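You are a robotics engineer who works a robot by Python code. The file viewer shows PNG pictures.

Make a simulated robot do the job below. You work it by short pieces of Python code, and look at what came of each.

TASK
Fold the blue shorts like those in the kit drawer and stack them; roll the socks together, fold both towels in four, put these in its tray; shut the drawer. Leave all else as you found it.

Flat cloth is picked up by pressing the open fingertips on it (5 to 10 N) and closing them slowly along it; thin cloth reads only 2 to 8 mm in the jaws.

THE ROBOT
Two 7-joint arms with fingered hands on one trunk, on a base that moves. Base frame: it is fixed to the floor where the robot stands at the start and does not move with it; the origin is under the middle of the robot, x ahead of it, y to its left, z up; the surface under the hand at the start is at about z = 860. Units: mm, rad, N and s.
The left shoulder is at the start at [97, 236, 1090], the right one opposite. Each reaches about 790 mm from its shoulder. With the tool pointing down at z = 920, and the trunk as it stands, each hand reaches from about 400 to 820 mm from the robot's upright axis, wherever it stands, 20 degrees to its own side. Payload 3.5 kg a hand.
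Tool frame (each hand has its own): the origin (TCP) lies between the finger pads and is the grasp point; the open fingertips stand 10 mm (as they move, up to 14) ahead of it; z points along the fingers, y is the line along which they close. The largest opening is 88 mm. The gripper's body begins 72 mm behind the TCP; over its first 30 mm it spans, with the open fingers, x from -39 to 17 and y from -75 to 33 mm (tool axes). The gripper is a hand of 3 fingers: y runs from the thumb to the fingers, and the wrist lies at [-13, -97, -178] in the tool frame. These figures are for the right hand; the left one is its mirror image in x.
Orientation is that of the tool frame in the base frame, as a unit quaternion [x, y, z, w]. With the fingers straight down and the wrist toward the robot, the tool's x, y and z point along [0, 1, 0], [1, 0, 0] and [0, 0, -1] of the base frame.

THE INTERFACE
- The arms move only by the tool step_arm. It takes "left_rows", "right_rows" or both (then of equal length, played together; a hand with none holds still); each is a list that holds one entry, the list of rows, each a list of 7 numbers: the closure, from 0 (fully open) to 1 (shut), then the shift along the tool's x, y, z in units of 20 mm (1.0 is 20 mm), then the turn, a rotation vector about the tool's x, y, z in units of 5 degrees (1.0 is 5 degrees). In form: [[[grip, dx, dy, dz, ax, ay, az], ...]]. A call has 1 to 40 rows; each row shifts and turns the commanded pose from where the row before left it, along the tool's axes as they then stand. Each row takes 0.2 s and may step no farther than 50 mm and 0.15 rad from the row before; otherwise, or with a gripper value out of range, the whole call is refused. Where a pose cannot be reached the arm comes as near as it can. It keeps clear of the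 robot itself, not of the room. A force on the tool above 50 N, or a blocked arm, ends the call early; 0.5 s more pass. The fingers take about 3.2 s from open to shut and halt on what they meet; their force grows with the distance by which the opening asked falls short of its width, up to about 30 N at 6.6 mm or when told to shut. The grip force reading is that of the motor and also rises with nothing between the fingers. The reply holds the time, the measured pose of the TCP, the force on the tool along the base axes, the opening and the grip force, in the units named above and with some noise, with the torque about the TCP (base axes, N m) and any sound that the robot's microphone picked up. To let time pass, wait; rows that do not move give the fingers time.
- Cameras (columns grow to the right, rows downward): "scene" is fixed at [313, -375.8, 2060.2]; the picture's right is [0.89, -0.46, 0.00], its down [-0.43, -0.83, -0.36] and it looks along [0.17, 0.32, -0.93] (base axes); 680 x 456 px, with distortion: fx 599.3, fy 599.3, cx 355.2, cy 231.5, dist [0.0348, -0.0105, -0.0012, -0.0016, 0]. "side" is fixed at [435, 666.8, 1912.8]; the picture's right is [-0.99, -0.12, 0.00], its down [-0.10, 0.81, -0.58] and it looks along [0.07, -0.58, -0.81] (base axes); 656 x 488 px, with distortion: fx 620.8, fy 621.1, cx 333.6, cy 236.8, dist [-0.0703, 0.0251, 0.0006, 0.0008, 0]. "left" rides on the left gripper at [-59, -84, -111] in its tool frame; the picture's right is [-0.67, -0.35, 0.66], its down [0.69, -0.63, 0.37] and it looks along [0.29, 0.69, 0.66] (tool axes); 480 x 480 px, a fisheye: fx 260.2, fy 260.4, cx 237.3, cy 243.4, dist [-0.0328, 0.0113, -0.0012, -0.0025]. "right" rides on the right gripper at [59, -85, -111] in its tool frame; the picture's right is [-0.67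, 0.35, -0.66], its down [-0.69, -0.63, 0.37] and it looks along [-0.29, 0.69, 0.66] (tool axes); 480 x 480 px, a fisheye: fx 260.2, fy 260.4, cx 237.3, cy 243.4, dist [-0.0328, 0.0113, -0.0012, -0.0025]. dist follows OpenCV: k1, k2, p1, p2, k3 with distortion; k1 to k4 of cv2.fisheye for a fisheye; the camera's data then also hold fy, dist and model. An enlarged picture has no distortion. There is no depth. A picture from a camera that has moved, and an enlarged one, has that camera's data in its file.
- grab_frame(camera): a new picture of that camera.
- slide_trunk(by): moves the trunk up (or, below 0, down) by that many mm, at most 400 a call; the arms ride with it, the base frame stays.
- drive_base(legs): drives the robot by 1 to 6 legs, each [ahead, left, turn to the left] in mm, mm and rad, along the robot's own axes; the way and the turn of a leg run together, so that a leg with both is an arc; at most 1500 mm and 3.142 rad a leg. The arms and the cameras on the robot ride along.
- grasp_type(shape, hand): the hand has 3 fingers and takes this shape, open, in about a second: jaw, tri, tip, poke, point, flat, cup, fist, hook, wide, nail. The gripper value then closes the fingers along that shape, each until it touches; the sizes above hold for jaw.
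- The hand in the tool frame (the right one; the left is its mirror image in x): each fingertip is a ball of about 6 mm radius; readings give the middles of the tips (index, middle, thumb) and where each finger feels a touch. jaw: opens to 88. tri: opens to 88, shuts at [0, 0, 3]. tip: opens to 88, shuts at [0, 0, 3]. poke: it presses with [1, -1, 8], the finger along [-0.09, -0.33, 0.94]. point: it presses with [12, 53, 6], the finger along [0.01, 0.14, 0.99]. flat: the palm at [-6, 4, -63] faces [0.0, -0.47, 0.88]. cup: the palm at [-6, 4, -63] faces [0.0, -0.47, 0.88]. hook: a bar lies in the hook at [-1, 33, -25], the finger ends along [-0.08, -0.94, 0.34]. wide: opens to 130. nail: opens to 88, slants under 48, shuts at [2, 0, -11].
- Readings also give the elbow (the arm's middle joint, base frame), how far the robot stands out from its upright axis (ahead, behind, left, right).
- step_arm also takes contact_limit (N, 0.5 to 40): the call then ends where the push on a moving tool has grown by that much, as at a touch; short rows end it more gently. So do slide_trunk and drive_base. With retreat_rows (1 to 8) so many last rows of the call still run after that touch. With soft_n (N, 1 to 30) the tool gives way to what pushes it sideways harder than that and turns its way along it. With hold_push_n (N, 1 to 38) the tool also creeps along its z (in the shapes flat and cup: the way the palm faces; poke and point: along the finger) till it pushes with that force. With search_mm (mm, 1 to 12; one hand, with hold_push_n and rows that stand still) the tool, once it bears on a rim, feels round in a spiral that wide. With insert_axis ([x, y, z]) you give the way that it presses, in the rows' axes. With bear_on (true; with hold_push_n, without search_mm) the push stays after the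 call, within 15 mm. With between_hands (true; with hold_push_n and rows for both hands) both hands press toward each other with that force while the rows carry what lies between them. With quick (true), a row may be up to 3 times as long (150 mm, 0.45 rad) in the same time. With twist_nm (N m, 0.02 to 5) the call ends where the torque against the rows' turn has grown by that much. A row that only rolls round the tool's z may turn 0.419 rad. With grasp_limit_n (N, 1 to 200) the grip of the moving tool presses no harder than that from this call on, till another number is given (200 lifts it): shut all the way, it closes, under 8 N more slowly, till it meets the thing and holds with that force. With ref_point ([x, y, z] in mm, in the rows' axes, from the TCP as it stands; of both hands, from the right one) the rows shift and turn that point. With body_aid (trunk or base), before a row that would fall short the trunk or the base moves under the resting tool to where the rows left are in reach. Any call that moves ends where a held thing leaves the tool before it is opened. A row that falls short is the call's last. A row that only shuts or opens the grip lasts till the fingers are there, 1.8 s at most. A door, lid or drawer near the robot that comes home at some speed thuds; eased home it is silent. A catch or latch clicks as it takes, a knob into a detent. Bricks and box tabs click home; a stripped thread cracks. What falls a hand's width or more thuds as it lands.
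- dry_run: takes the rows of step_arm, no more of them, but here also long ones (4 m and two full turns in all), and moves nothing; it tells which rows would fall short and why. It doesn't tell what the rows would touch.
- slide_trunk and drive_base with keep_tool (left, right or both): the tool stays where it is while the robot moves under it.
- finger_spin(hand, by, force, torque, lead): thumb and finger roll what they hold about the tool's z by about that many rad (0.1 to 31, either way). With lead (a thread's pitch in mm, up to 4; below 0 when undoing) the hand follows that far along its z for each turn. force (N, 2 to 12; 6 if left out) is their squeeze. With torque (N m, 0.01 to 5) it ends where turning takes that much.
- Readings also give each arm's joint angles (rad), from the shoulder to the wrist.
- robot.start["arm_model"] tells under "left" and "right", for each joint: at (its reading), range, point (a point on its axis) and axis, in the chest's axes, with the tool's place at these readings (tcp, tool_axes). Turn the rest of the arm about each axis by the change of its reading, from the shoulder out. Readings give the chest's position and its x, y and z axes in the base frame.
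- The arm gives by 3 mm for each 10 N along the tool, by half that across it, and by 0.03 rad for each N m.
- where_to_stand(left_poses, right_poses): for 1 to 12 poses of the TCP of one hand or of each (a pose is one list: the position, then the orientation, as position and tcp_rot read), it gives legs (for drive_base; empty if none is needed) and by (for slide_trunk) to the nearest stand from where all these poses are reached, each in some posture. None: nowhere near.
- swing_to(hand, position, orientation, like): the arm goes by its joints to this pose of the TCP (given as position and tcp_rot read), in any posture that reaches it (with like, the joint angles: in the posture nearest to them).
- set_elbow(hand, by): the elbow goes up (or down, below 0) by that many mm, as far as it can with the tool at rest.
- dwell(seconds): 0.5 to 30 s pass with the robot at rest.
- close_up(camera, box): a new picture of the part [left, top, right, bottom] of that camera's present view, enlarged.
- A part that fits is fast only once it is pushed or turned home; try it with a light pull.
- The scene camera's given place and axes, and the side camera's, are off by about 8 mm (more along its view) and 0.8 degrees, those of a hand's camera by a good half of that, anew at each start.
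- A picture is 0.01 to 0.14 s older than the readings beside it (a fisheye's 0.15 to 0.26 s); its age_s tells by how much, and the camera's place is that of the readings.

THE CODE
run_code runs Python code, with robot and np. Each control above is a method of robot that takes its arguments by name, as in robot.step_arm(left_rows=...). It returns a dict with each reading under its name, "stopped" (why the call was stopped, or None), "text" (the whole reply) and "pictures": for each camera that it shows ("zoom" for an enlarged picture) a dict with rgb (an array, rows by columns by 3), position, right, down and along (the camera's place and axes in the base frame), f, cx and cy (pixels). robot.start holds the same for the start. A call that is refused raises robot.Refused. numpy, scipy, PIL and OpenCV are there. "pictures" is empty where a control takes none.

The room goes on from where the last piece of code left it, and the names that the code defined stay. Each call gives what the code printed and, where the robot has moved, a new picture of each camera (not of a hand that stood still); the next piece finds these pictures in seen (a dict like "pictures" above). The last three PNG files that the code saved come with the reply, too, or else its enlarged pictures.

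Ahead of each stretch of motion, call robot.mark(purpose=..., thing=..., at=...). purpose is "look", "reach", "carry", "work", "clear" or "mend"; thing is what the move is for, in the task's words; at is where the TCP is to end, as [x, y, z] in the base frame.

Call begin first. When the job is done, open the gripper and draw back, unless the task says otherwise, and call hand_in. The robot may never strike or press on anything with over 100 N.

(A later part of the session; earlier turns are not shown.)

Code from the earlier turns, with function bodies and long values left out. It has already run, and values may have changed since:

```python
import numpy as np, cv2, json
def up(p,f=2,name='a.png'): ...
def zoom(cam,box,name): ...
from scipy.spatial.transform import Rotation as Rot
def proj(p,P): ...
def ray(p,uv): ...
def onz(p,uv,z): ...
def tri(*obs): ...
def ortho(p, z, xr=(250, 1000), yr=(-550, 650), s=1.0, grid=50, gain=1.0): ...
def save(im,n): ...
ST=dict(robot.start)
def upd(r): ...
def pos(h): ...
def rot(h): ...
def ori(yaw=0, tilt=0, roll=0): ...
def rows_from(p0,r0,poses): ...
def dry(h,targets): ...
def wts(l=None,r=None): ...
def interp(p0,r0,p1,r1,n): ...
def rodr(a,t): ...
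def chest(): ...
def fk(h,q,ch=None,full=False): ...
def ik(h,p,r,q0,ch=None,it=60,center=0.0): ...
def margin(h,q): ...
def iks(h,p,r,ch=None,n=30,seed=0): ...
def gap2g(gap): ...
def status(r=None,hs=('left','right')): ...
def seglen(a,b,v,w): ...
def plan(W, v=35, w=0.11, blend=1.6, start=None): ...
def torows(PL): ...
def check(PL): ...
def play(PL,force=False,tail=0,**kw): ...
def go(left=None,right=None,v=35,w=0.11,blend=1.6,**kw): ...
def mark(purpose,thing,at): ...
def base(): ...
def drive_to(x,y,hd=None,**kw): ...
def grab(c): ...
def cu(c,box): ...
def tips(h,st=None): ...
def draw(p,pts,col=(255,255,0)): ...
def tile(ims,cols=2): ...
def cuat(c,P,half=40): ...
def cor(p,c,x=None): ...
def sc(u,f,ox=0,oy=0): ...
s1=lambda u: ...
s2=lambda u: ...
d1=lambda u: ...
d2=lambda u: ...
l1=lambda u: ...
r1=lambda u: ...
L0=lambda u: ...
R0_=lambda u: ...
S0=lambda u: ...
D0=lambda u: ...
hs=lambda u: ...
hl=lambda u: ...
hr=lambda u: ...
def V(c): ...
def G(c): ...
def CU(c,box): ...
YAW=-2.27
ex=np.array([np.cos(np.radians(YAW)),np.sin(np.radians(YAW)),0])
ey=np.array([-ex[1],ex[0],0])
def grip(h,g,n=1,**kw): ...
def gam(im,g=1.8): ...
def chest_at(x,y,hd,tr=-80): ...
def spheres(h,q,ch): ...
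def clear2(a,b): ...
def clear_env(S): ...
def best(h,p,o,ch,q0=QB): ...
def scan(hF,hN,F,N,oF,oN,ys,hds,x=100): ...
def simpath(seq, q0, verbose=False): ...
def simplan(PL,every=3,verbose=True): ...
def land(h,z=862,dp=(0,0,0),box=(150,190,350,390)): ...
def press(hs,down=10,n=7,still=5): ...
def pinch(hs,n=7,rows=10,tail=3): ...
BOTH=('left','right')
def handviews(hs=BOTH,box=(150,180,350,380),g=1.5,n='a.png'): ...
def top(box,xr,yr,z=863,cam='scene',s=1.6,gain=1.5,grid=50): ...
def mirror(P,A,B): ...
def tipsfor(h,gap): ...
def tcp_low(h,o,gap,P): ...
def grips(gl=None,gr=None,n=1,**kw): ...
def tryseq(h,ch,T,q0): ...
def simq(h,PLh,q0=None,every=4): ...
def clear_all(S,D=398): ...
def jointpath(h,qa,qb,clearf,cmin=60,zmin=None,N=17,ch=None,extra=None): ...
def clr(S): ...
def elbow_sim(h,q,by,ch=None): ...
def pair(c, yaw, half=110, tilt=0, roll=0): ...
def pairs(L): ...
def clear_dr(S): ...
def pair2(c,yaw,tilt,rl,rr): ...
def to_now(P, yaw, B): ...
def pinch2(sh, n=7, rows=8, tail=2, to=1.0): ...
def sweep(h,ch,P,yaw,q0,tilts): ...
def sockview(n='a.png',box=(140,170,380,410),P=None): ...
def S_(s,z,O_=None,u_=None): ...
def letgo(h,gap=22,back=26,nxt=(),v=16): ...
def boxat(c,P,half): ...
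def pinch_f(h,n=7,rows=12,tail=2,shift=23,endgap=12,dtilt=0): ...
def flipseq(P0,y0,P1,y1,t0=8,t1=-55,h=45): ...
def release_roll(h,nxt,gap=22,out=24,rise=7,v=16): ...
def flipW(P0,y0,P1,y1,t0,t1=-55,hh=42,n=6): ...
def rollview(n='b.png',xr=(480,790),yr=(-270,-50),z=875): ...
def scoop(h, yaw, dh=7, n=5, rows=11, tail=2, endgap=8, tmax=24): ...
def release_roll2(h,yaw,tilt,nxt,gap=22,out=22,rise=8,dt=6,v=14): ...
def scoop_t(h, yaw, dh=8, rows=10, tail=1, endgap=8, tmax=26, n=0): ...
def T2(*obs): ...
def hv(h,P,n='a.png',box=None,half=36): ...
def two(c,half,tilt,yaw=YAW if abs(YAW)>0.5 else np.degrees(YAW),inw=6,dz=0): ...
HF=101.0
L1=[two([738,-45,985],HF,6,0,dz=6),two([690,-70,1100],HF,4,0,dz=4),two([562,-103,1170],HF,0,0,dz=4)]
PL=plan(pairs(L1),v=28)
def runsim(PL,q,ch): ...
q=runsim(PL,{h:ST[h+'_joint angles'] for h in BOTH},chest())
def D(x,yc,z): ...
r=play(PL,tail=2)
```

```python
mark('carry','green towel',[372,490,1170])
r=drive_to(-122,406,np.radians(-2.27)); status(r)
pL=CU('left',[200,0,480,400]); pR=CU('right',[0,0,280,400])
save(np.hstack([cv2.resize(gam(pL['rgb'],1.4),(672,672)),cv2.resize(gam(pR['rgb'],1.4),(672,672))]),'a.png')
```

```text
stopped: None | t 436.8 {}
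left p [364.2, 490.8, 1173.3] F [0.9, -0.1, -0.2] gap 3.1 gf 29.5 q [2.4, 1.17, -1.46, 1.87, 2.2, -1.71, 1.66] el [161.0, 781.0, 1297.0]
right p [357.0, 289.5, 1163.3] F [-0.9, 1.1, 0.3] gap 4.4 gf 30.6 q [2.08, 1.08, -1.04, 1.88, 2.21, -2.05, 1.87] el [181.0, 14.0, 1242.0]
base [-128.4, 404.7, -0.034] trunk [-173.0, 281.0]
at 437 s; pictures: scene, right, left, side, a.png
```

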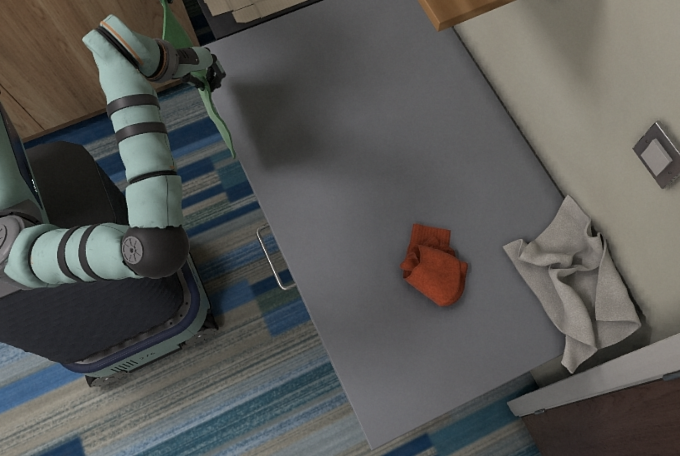

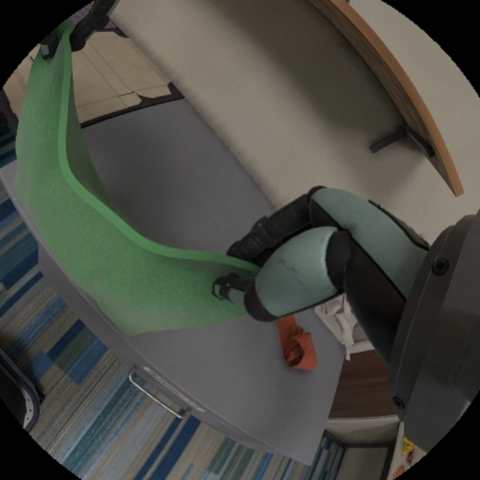

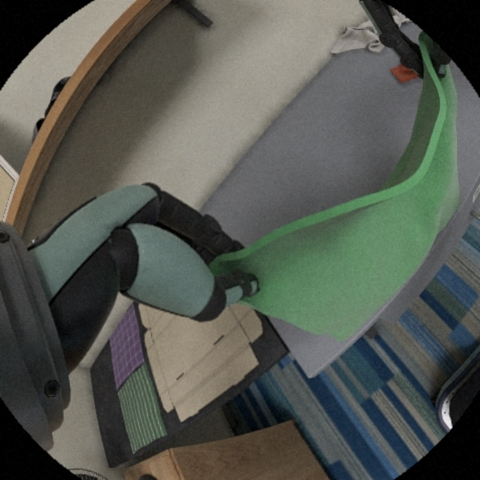

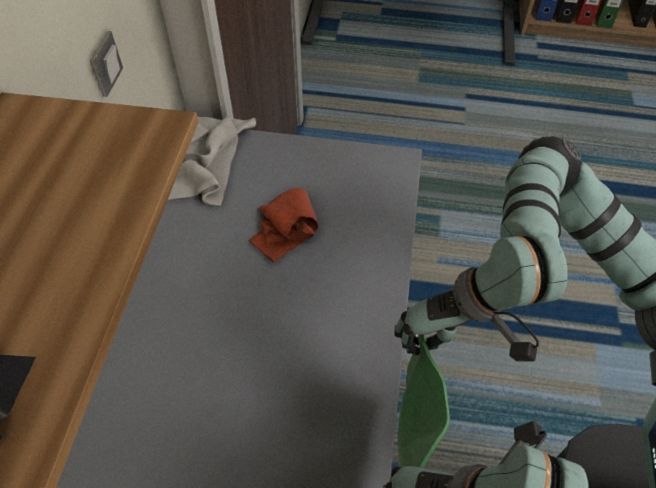

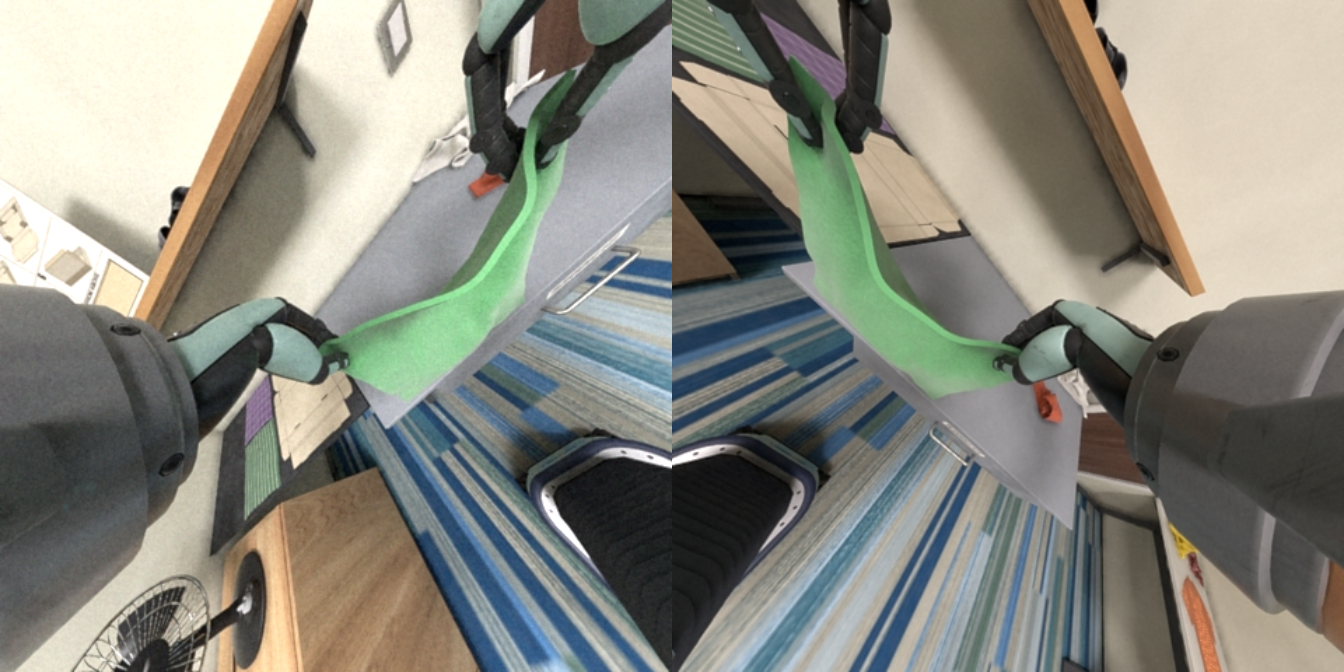

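```python
gL=G('left');gR=G('right');gS=G('scene')
print('LL',T2((pL,(412,397),1.4),(pR,(815-672,280),1.4)))
print('LR',T2((pL,(527,298),1.4),(pR,(940-672,396),1.4),(gS,(236,158),1)))
print('TL',T2((pR,(792-672,57),1.4),(gS,(165,0),1)))
print('TR',T2((pL,(573,70),1.4),(G('side'),(421,335),1)))
print('bulge',T2((pL,(480,275),1.4),(pR,(880-672,283),1.4)))
```

```text
LL (array([ 348.4,  494.6, 1014.1]), [1.4, 1.4])
LR (array([358.3, 263.7, 938.4]), [4.7, 5.4, 0.8])
TL (array([ 357.2,  469.7, 1202.9]), [10.8, 10.8])
TR (array([ 357.7,  283.4, 1191.2]), [4.6, 4.6])
bulge (array([ 321.3,  388.2, 1177. ]), [1.3, 1.3])
at 439 s; pictures: none, as the robot has not moved
```

```python
HF=106.0; YC=378
L2=[two(D(384,YC,1100),HF,-3,dz=6,inw=3),two(D(430,YC,1062),HF,-8,dz=6,inw=3),two(D(500,YC,1005),HF,-15,dz=5,inw=3),two(D(556,YC,965),HF,-20,dz=5,inw=3)]
PL=plan(pairs(L2),v=22); print(simplan(PL,verbose=False))
mark('work','green towel',L2[-1]['left'][0])
r=play(PL,tail=2); status(r)
def towview(n='a.png',xr=(330,680),yr=(200,570),z=865):
    c=np.array([(xr[0]+xr[1])/2,(yr[0]+yr[1])/2,z]); ims=[]
    for cam in ('scene','side'):
        p=G(cam); cs=np.array([[x,y,z] for x in xr for y in yr],float); uv=proj(p,cs); H,Wd=p['rgb'].shape[:2]
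        b=[int(max(0,uv[:,0].min())),int(max(0,uv[:,1].min())),int(min(Wd,uv[:,0].max())),int(min(H,uv[:,1].max()))]
        ims.append(ortho(CU(cam,b),z,xr,yr,1.75,50,1.5))
    for h in BOTH: ims.append(ortho(G(h),z,xr,yr,1.75,50,1.5))
    save(tile(ims,2),n)
towview()
```

```text
[ 47.3  148.3    0.58]
stopped: None | t 443.2 {'left_mean force': [-0.6, 0.45, 0.88], 'right_mean force': [-2.19, 0.07, -0.26], "left joints allow a turn about the tool's z of": [0.524, -0.524], "right joints allow a turn about the tool's z of": [0.524, -0.524]}
left p [560.2, 479.0, 970.5] F [0.1, 0.4, 0.8] gap 3.1 gf 29.8 q [1.91, 0.52, -1.46, 0.69, 2.13, -1.61, 1.0] el [273.0, 631.0, 1156.0]
right p [550.6, 267.4, 961.0] F [-1.2, 0.2, -0.7] gap 4.4 gf 30.4 q [1.75, 0.55, -1.05, 0.78, 1.84, -1.8, 1.09] el [259.0, 131.0, 1118.9]
base [-128.4, 404.7, -0.034] trunk [-173.0, 281.0]
at 443 s; pictures: scene, right, left, side, a.png
```

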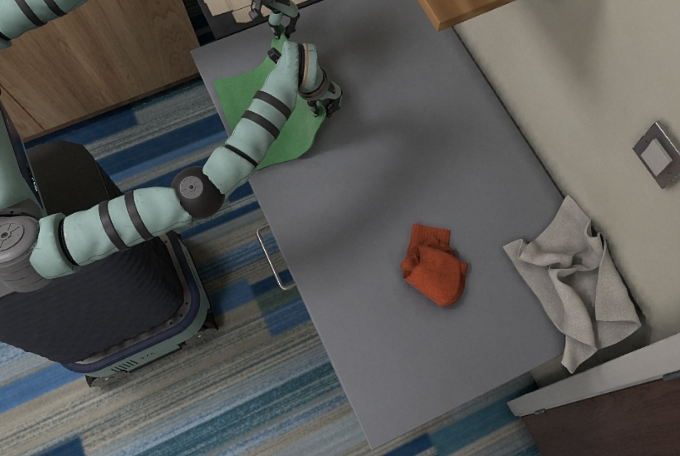

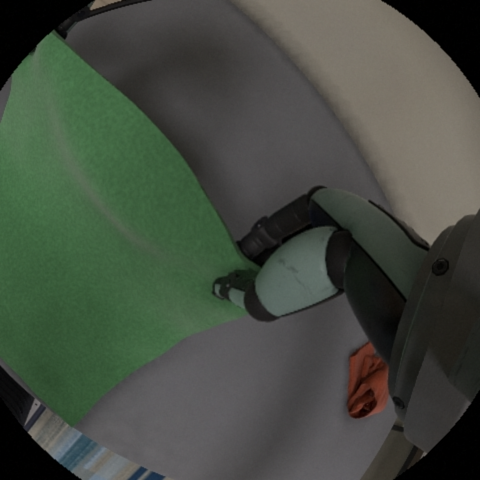

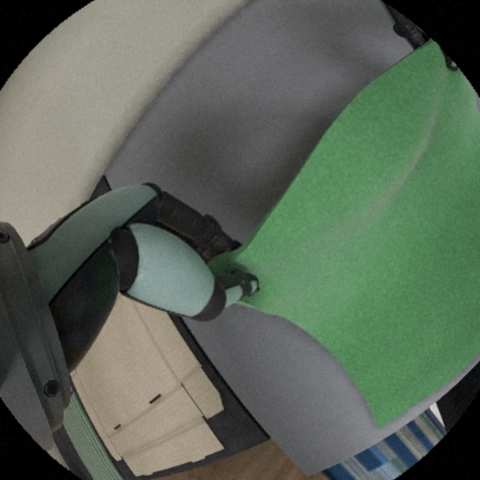

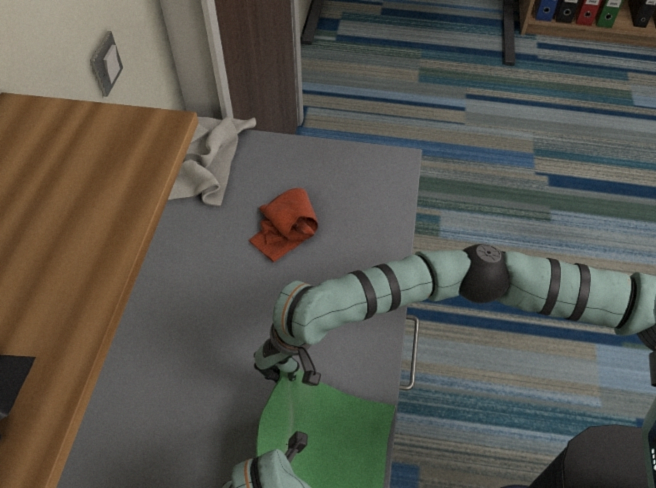

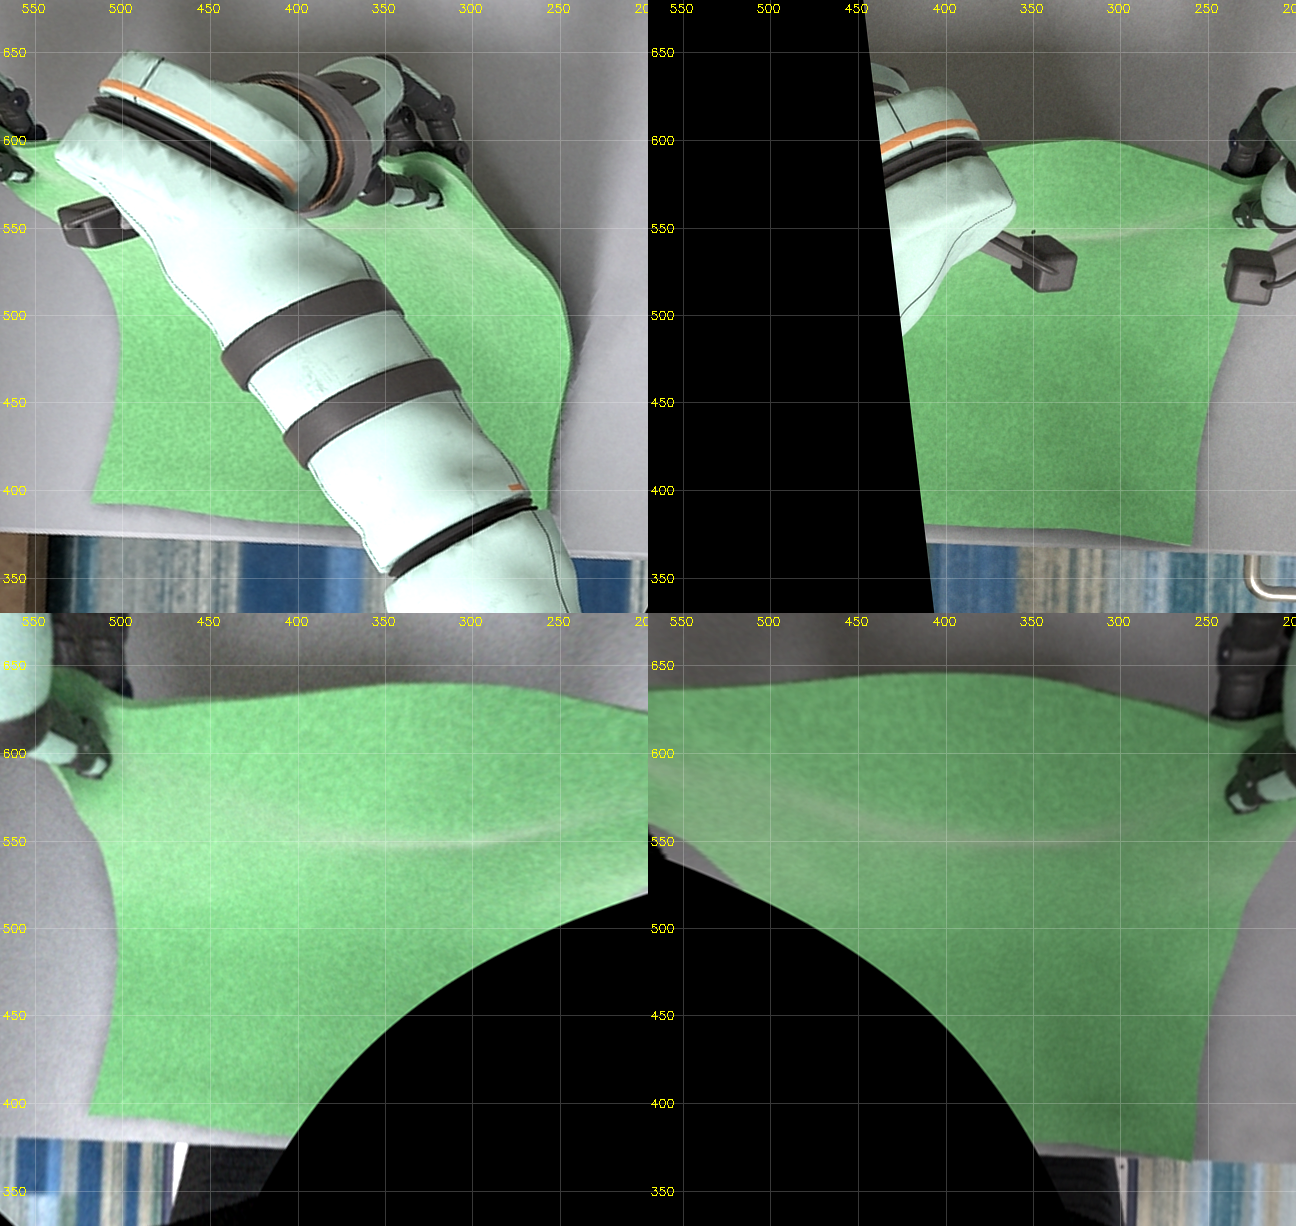

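```python
def twoP(pl,pr,tilt,yaw,inw=3): return {'left':(np.array(pl,float),ori(yaw-inw,tilt),1.0),'right':(np.array(pr,float),ori(yaw+inw,tilt),1.0)}
L3=[twoP([518,486,966],[506,272,957],0,-3.5),twoP([456,494,940],[446,279,933],24,-4.5),twoP([416,498,902],[407,283,899],40,-5),twoP([408,498.5,886],[399,283.5,886],44,-5)]
PL=plan(pairs(L3),v=18); print(simplan(PL,verbose=False))
mark('work','green towel',L3[-1]['left'][0])
r=play(PL,tail=2); status(r)
towview(xr=(300,580),yr=(200,570),z=868)
save(np.hstack([cv2.resize(gam(CU('left',(140,170,400,430))['rgb'],1.5),(640,640)),cv2.resize(gam(CU('right',(80,170,340,430))['rgb'],1.5),(640,640))]),'b.png')
```

```text
[48.59 48.04  0.25]
stopped: None | t 447.2 {'left_mean force': [2.6, -1.48, 1.87], 'right_mean force': [2.08, 2.05, 3.69], "left joints allow a turn about the tool's z of": [4.363, -1.745], "right joints allow a turn about the tool's z of": [1.571, -4.014]}
left p [407.2, 498.7, 885.0] F [1.4, -0.7, 2.2] gap 2.7 gf 30.5 q [1.48, 0.99, -1.72, 2.27, 0.3, -1.84, 2.55] el [228.0, 799.0, 1070.0]
right p [399.3, 282.9, 886.0] F [1.4, 1.8, 3.5] gap 3.1 gf 29.7 q [1.18, 0.88, -1.36, 2.24, 0.32, -1.97, 2.32] el [183.0, -6.0, 992.0]
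base [-128.4, 404.7, -0.034] trunk [-173.0, 281.0]
at 447 s; pictures: scene, right, left, side, a.png, b.png
```

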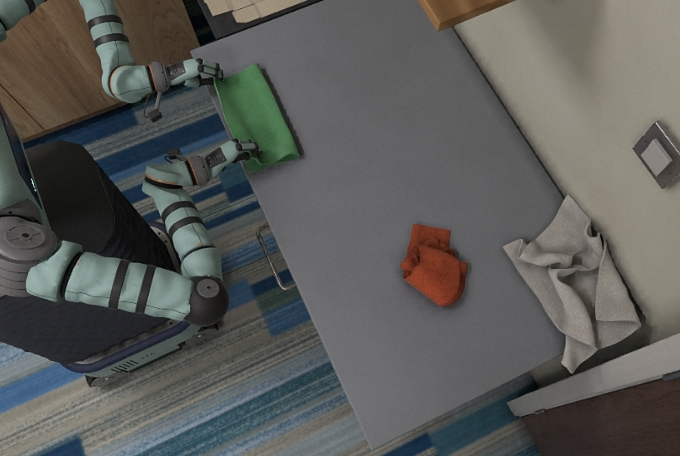

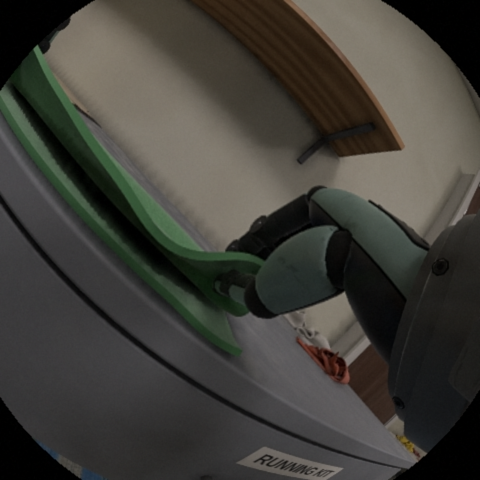

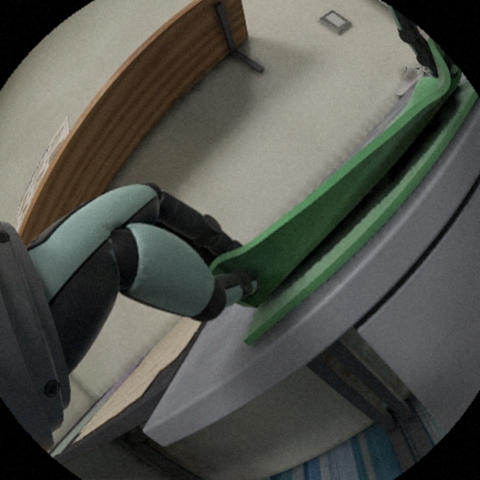

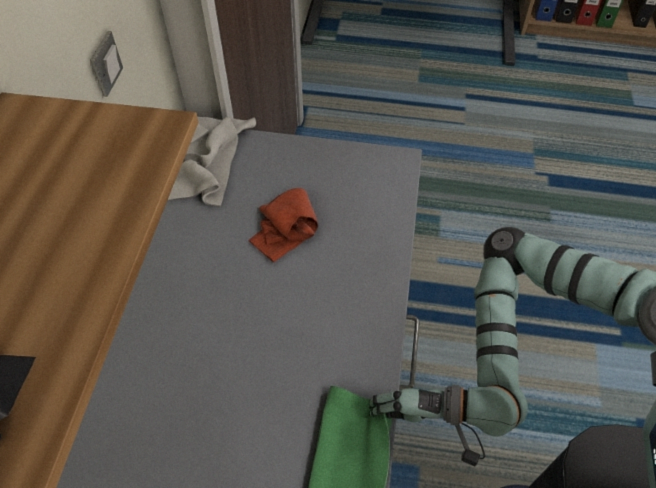

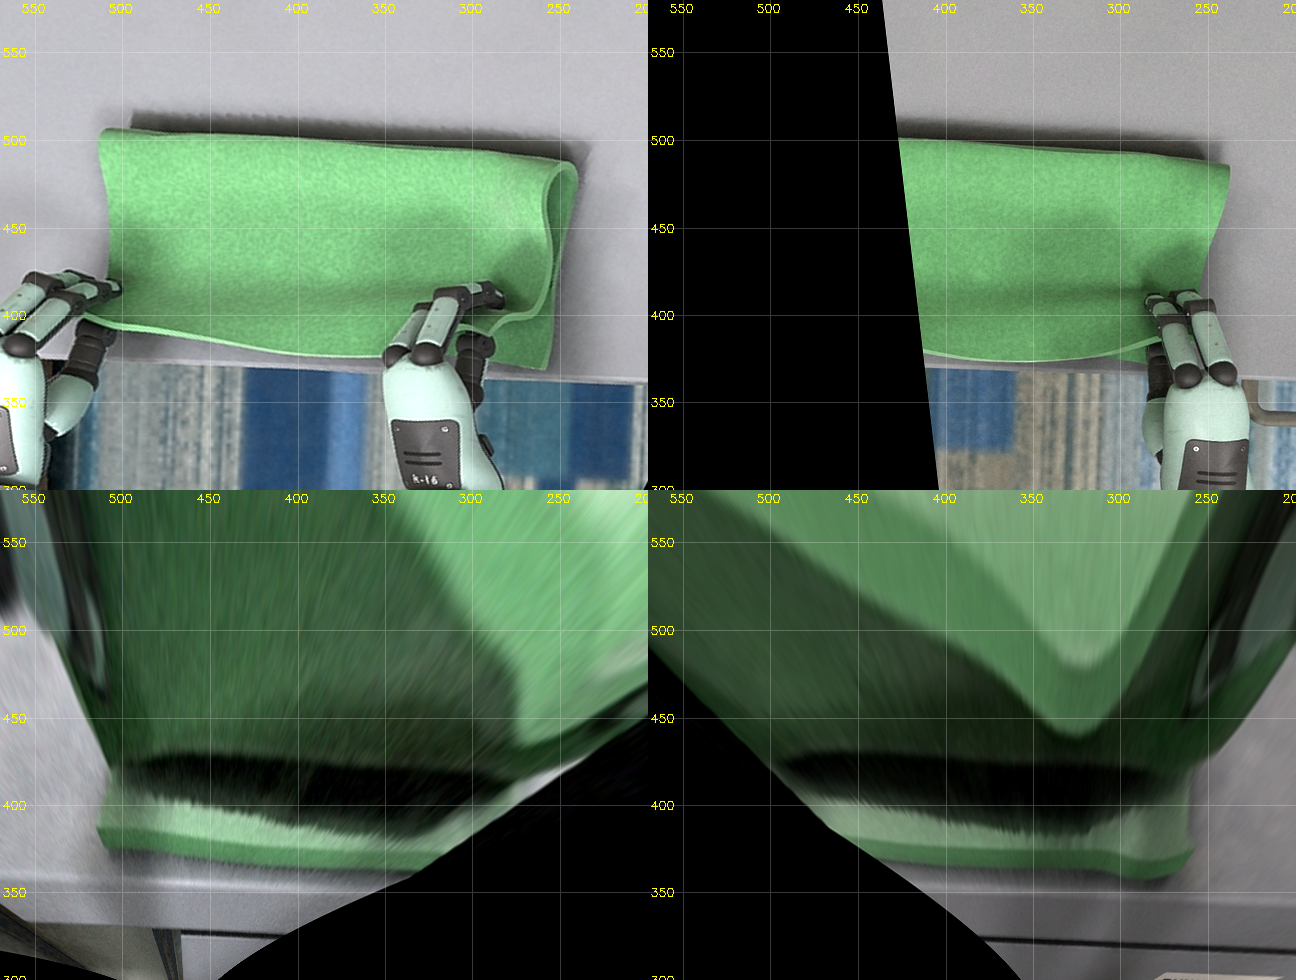

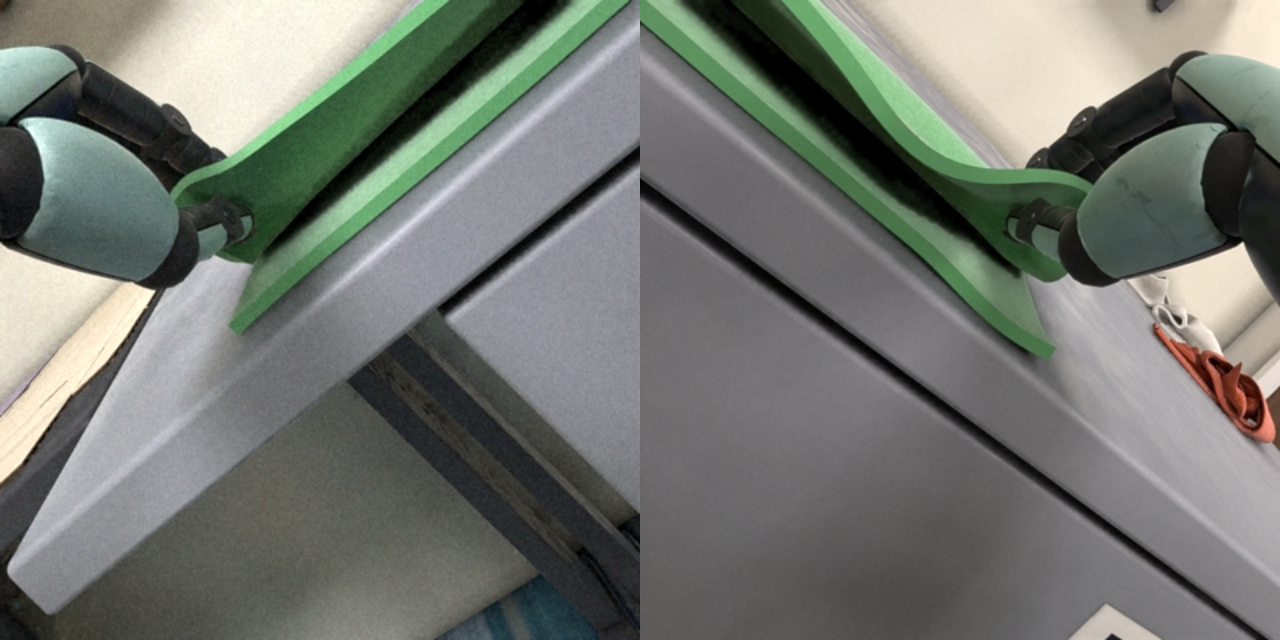

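```python
def rel_two(nxt,gap=20,back=34,v=16):
    PL={}; st={}; Wn={}
    for h in BOTH:
        p=pos(h); o=rot(h); g=gap2g(gap); yv=o.apply([0,1,0]); d=-o.apply([0,0,1]); d[2]=0; d/=np.linalg.norm(d)
        PL[h]=[(p+yv*(gap/2-2)*t+d*3*t,o,g) for t in (0.3,0.6,0.9,1)]; st[h]=PL[h][-1]
        Wn[h]=[(st[h][0]+d*back+[0,0,5],o,g)]+nxt[h]
    P2=plan(Wn,v=v,w=0.13,blend=1.3,start=st)
    return {h:PL[h]+P2[h] for h in BOTH}
g=gap2g(68)
nx={'left':[(np.array([385,480,950.]),ori(-35,25),gap2g(40)),(np.array([440,385,935.]),ori(-95,2),g)],
    'right':[(np.array([375,235,950.]),ori(0,28),gap2g(30)),(np.array([390,130,985.]),ori(8,10),gap2g(30))]}
PL=rel_two(nx,v=20); print(len(PL['left']),simplan(PL,verbose=False))
mark('clear','green towel',[440,385,935])
r=play(PL,tail=2); status(r)
towview(xr=(300,580),yr=(200,570),z=870)
```

```text
21 [61.54 48.72  0.08]
stopped: None | t 452.6 {'left_mean force': [0.16, 0.16, 0.96], 'right_mean force': [-0.16, 1.0, 0.0], "left joints allow a turn about the tool's z of": [0.873, -0.873], "right joints allow a turn about the tool's z of": [1.047, -2.094]}
left p [440.4, 384.9, 935.1] F [0.2, -0.3, 1.8] gap 69.0 gf 0.0 q [2.26, 0.57, -2.33, 1.27, -0.06, 0.92, 1.38] el [245.0, 631.0, 1243.0]
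right p [389.2, 130.0, 984.1] F [-0.2, 0.8, -0.1] gap 27.9 gf 0.0 q [1.36, 1.61, -1.01, 2.21, 1.4, -1.15, 1.33] el [65.0, -110.0, 1152.0]
base [-128.4, 404.7, -0.034] trunk [-173.0, 281.0]
at 453 s; pictures: scene, right, left, side, a.png
```

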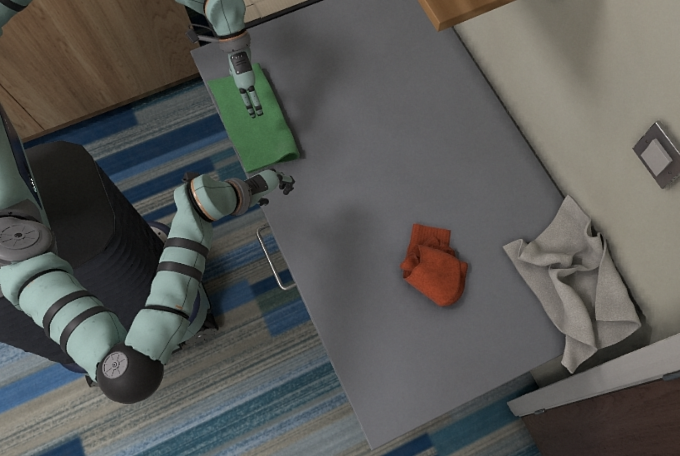

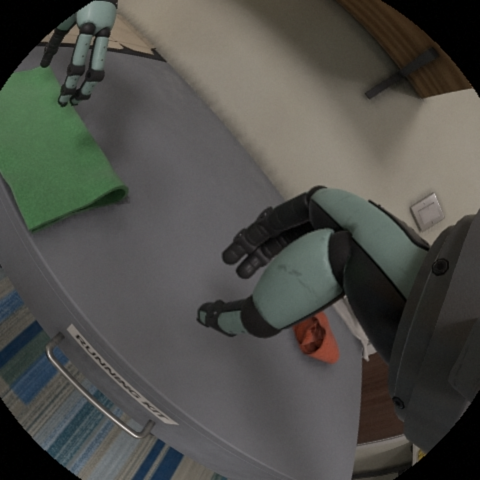

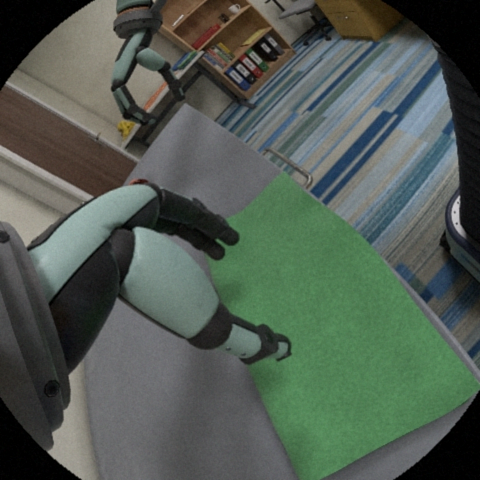

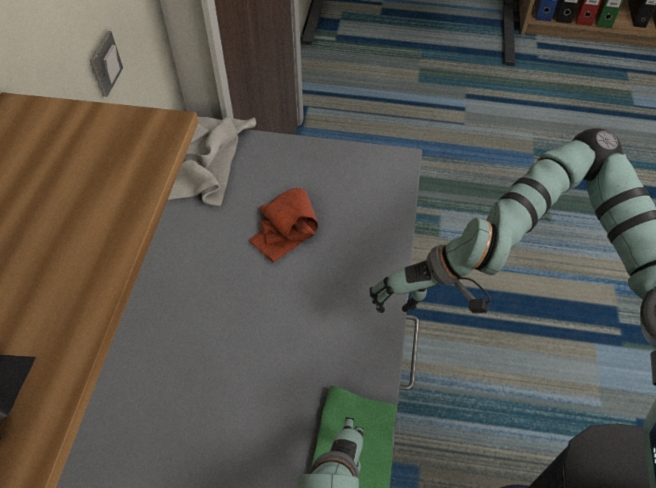

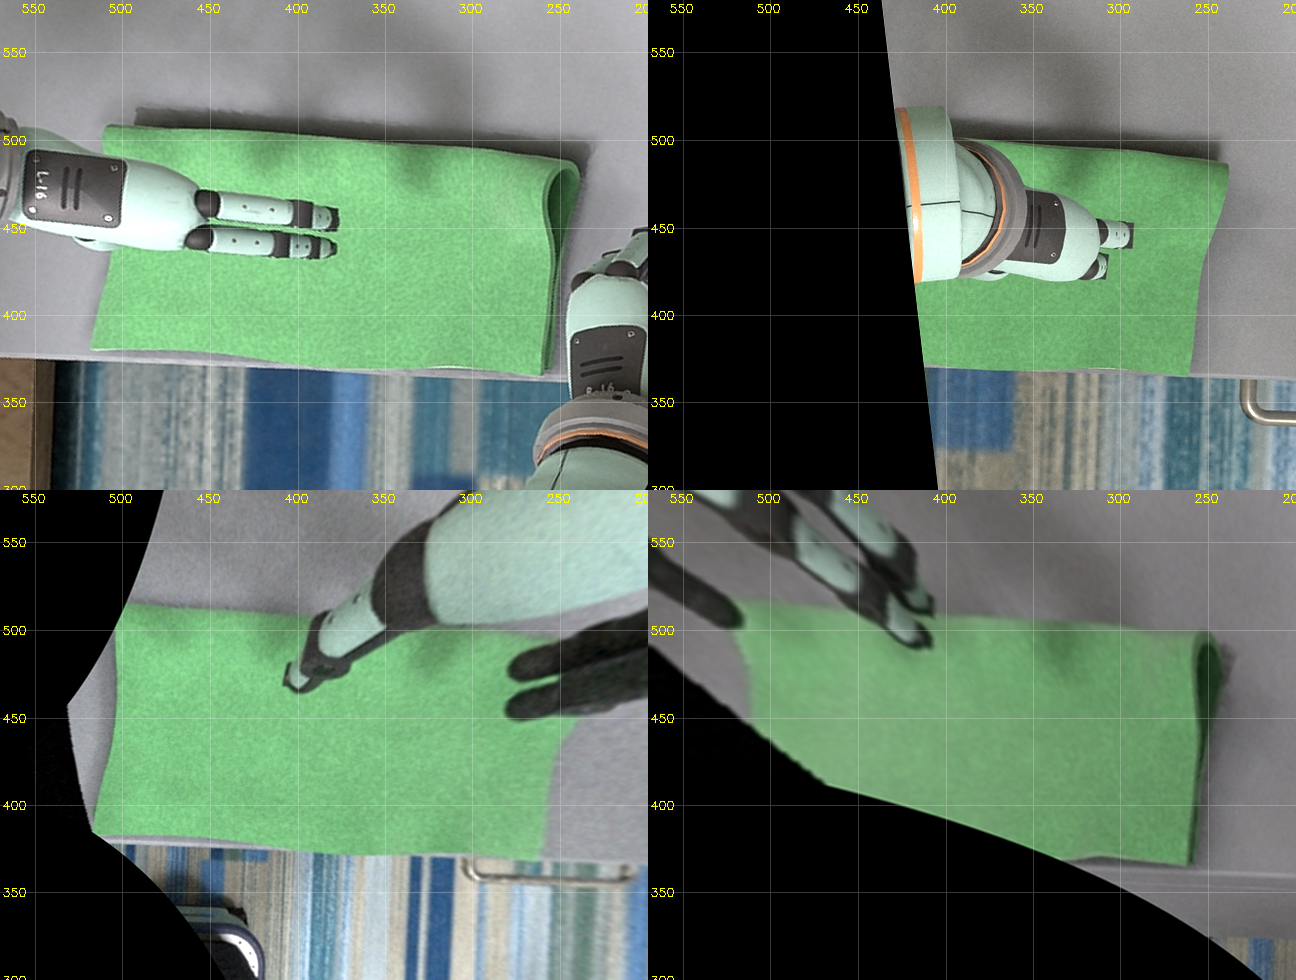

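```python
o=ori(-96,2); g=gap2g(68); c=np.array([446,379,0.])
seq=[(c+[0,0,880],o,g),(c+[0,0,874],o,1),(c+[-15,0,950],o,1),(c+[-30,5,990],ori(-94,5),1),(c+[-28,55,945],ori(-93,28),1),(c+[-26,112,893],ori(-92,48),1),(c+[-26,160,905],ori(-92,48),g),(np.array([400,520,1000.]),ori(-40,20),g),(np.array([400,500,1020.]),ori(-5,5),g)]
PL=plan({'left':seq},v=20); print(simplan(PL,verbose=False)); out,q=simq('left',PL['left'],every=3)
for x in out: print(x)
print(q.round(2))
```

```text
[204.02  23.27   0.24]
([441.0, 384.0, 928.0], [250.0, 627.0, 1234.0], 0.24, 3)
([445.0, 379.0, 882.0], [262.0, 620.0, 1200.0], 0.26, 3)
([434.0, 379.0, 936.0], [247.0, 626.0, 1240.0], 0.25, 3)
([417.0, 387.0, 984.0], [228.0, 655.0, 1273.0], 0.26, 3)
([418.0, 427.0, 952.0], [238.0, 744.0, 1206.0], 0.47, 3)
([419.0, 470.0, 912.0], [232.0, 791.0, 1131.0], 0.66, 3)
([420.0, 522.0, 901.0], [218.0, 814.0, 1104.0], 0.71, 3)
([415.0, 535.0, 927.0], [187.0, 846.0, 1146.0], 0.66, 3)
([409.0, 529.0, 957.0], [154.0, 863.0, 1187.0], 0.58, 4)
([403.0, 522.0, 988.0], [141.0, 855.0, 1228.0], 0.37, 4)
([400.0, 514.0, 1006.0], [150.0, 824.0, 1264.0], 0.31, 4)
([400.0, 504.0, 1016.0], [164.0, 774.0, 1300.0], 0.37, 4)
([400.0, 500.0, 1020.0], [167.0, 750.0, 1314.0], 0.43, 4)
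[ 2.52  1.06 -2.13  2.09  1.57 -1.03  1.87]
at 453 s; pictures: none, as the robot has not moved
```

```python
mark('reach','green towel',c+[0,0,874])
r=go(left=[(c+[0,0,905],o,g),(c+[0,0,880],o,g)],v=16)
r=press(['left'],down=7,n=8,still=6); print(pos('left'),tips('left').round(1),ST['left_ft_force'],ST['left_torque'])
mark('work','green towel',c+[0,0,874])
r=pinch(['left'],8,13,2); status(r,['left'])
hv('left',c+[0,0,875],half=50)
```

```text
[445.9 379.2 875.4] [[436.8 340.7 873.7]
 [450.5 338.2 873.9]
 [449.8 420.2 871.9]] [1.9, 2.2, 7.6] [0.2, 0.09, 0.01]
stopped: None | t 462.3 {'left_mean force': [0.69, 0.99, 7.03], 'right_mean force': [0.06, -0.25, -0.24], "left joints allow a turn about the tool's z of": [0.698, -1.047]}
left p [446.8, 378.6, 874.2] F [0.4, 0.8, 8.2] gap 12.2 gf 29.8 q [2.09, 0.52, -2.25, 1.18, -0.14, 0.87, 1.36] el [264.0, 628.0, 1193.0]
base [-128.4, 404.7, -0.034] trunk [-173.0, 281.0]
at 462 s; pictures: scene, left, side, a.png
```

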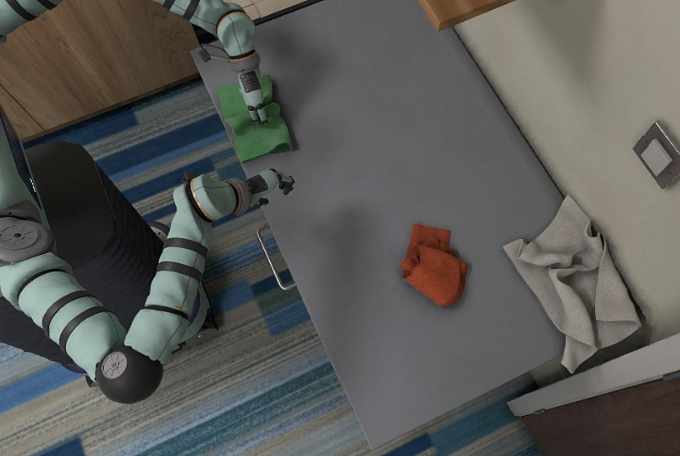

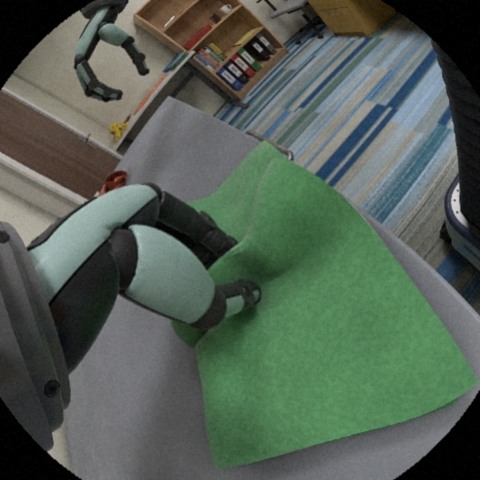

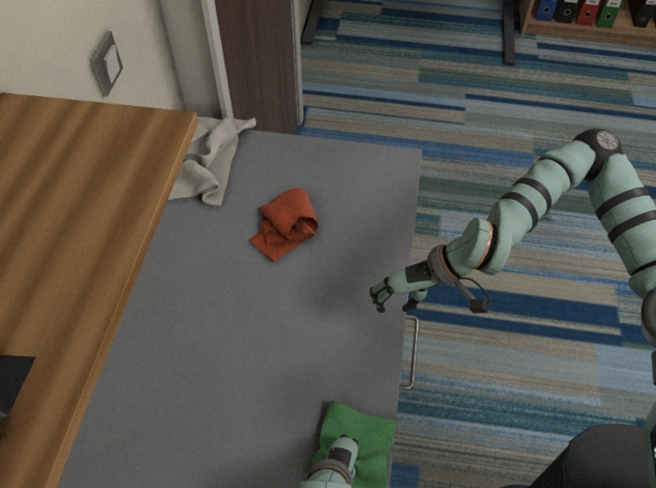

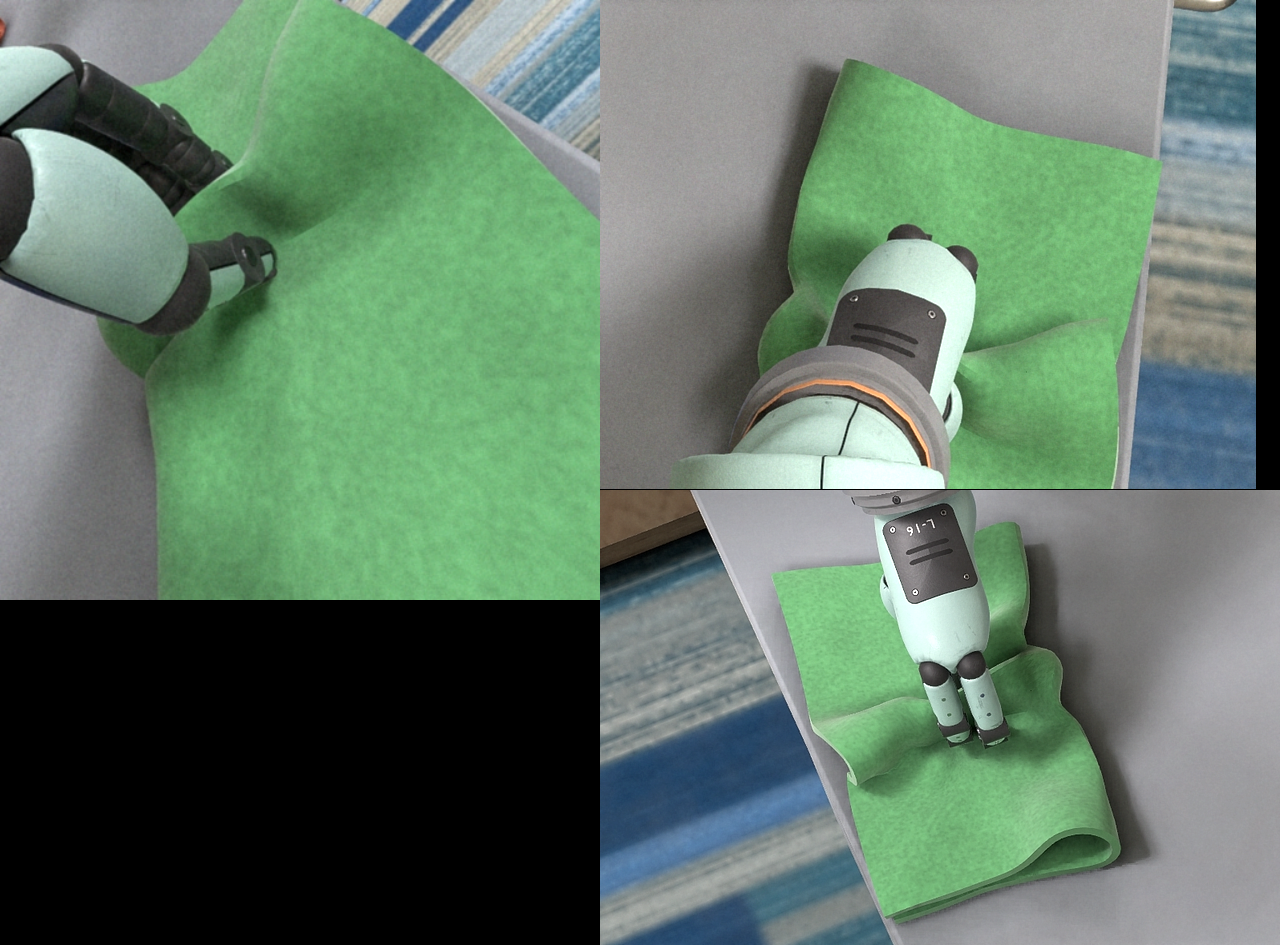

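```python
mark('work','green towel',[420,486,893])
r=go(left=[(c+[-8,0,930],o,1.0),(c+[-28,6,988],ori(-94,4),1.0)],v=18,tail=2); status(r,['left'])
P=pos('left')-[0,0,50]
a=gam(cuat('side',P,60)['rgb'],1.6); b=gam(cuat('scene',P,60)['rgb'],1.4); gR=G('right'); x,y=np.ravel(proj(gR,P[None]))[:2]; print(x,y)
cR=gam(CU('right',[0,0,170,170])['rgb'],1.5); cL=gam(G('left')['rgb'],1.5)
save(tile([a,b,cR,cL],2),'a.png')
```

```text
stopped: None | t 464.7 {'left_mean force': [1.32, 0.33, 0.19], 'right_mean force': [0.36, -0.56, 0.39], "left joints allow a turn about the tool's z of": [1.222, -0.873]}
left p [417.3, 385.7, 984.9] F [1.5, -0.3, -0.7] gap 9.5 gf 30.3 q [2.35, 0.69, -2.26, 1.41, -0.13, 0.9, 1.49] el [227.0, 657.0, 1275.0]
base [-128.4, 404.7, -0.034] trunk [-174.0, 281.0]
37.44946204553156 79.28190966281892
at 465 s; pictures: scene, left, side, a.png
```

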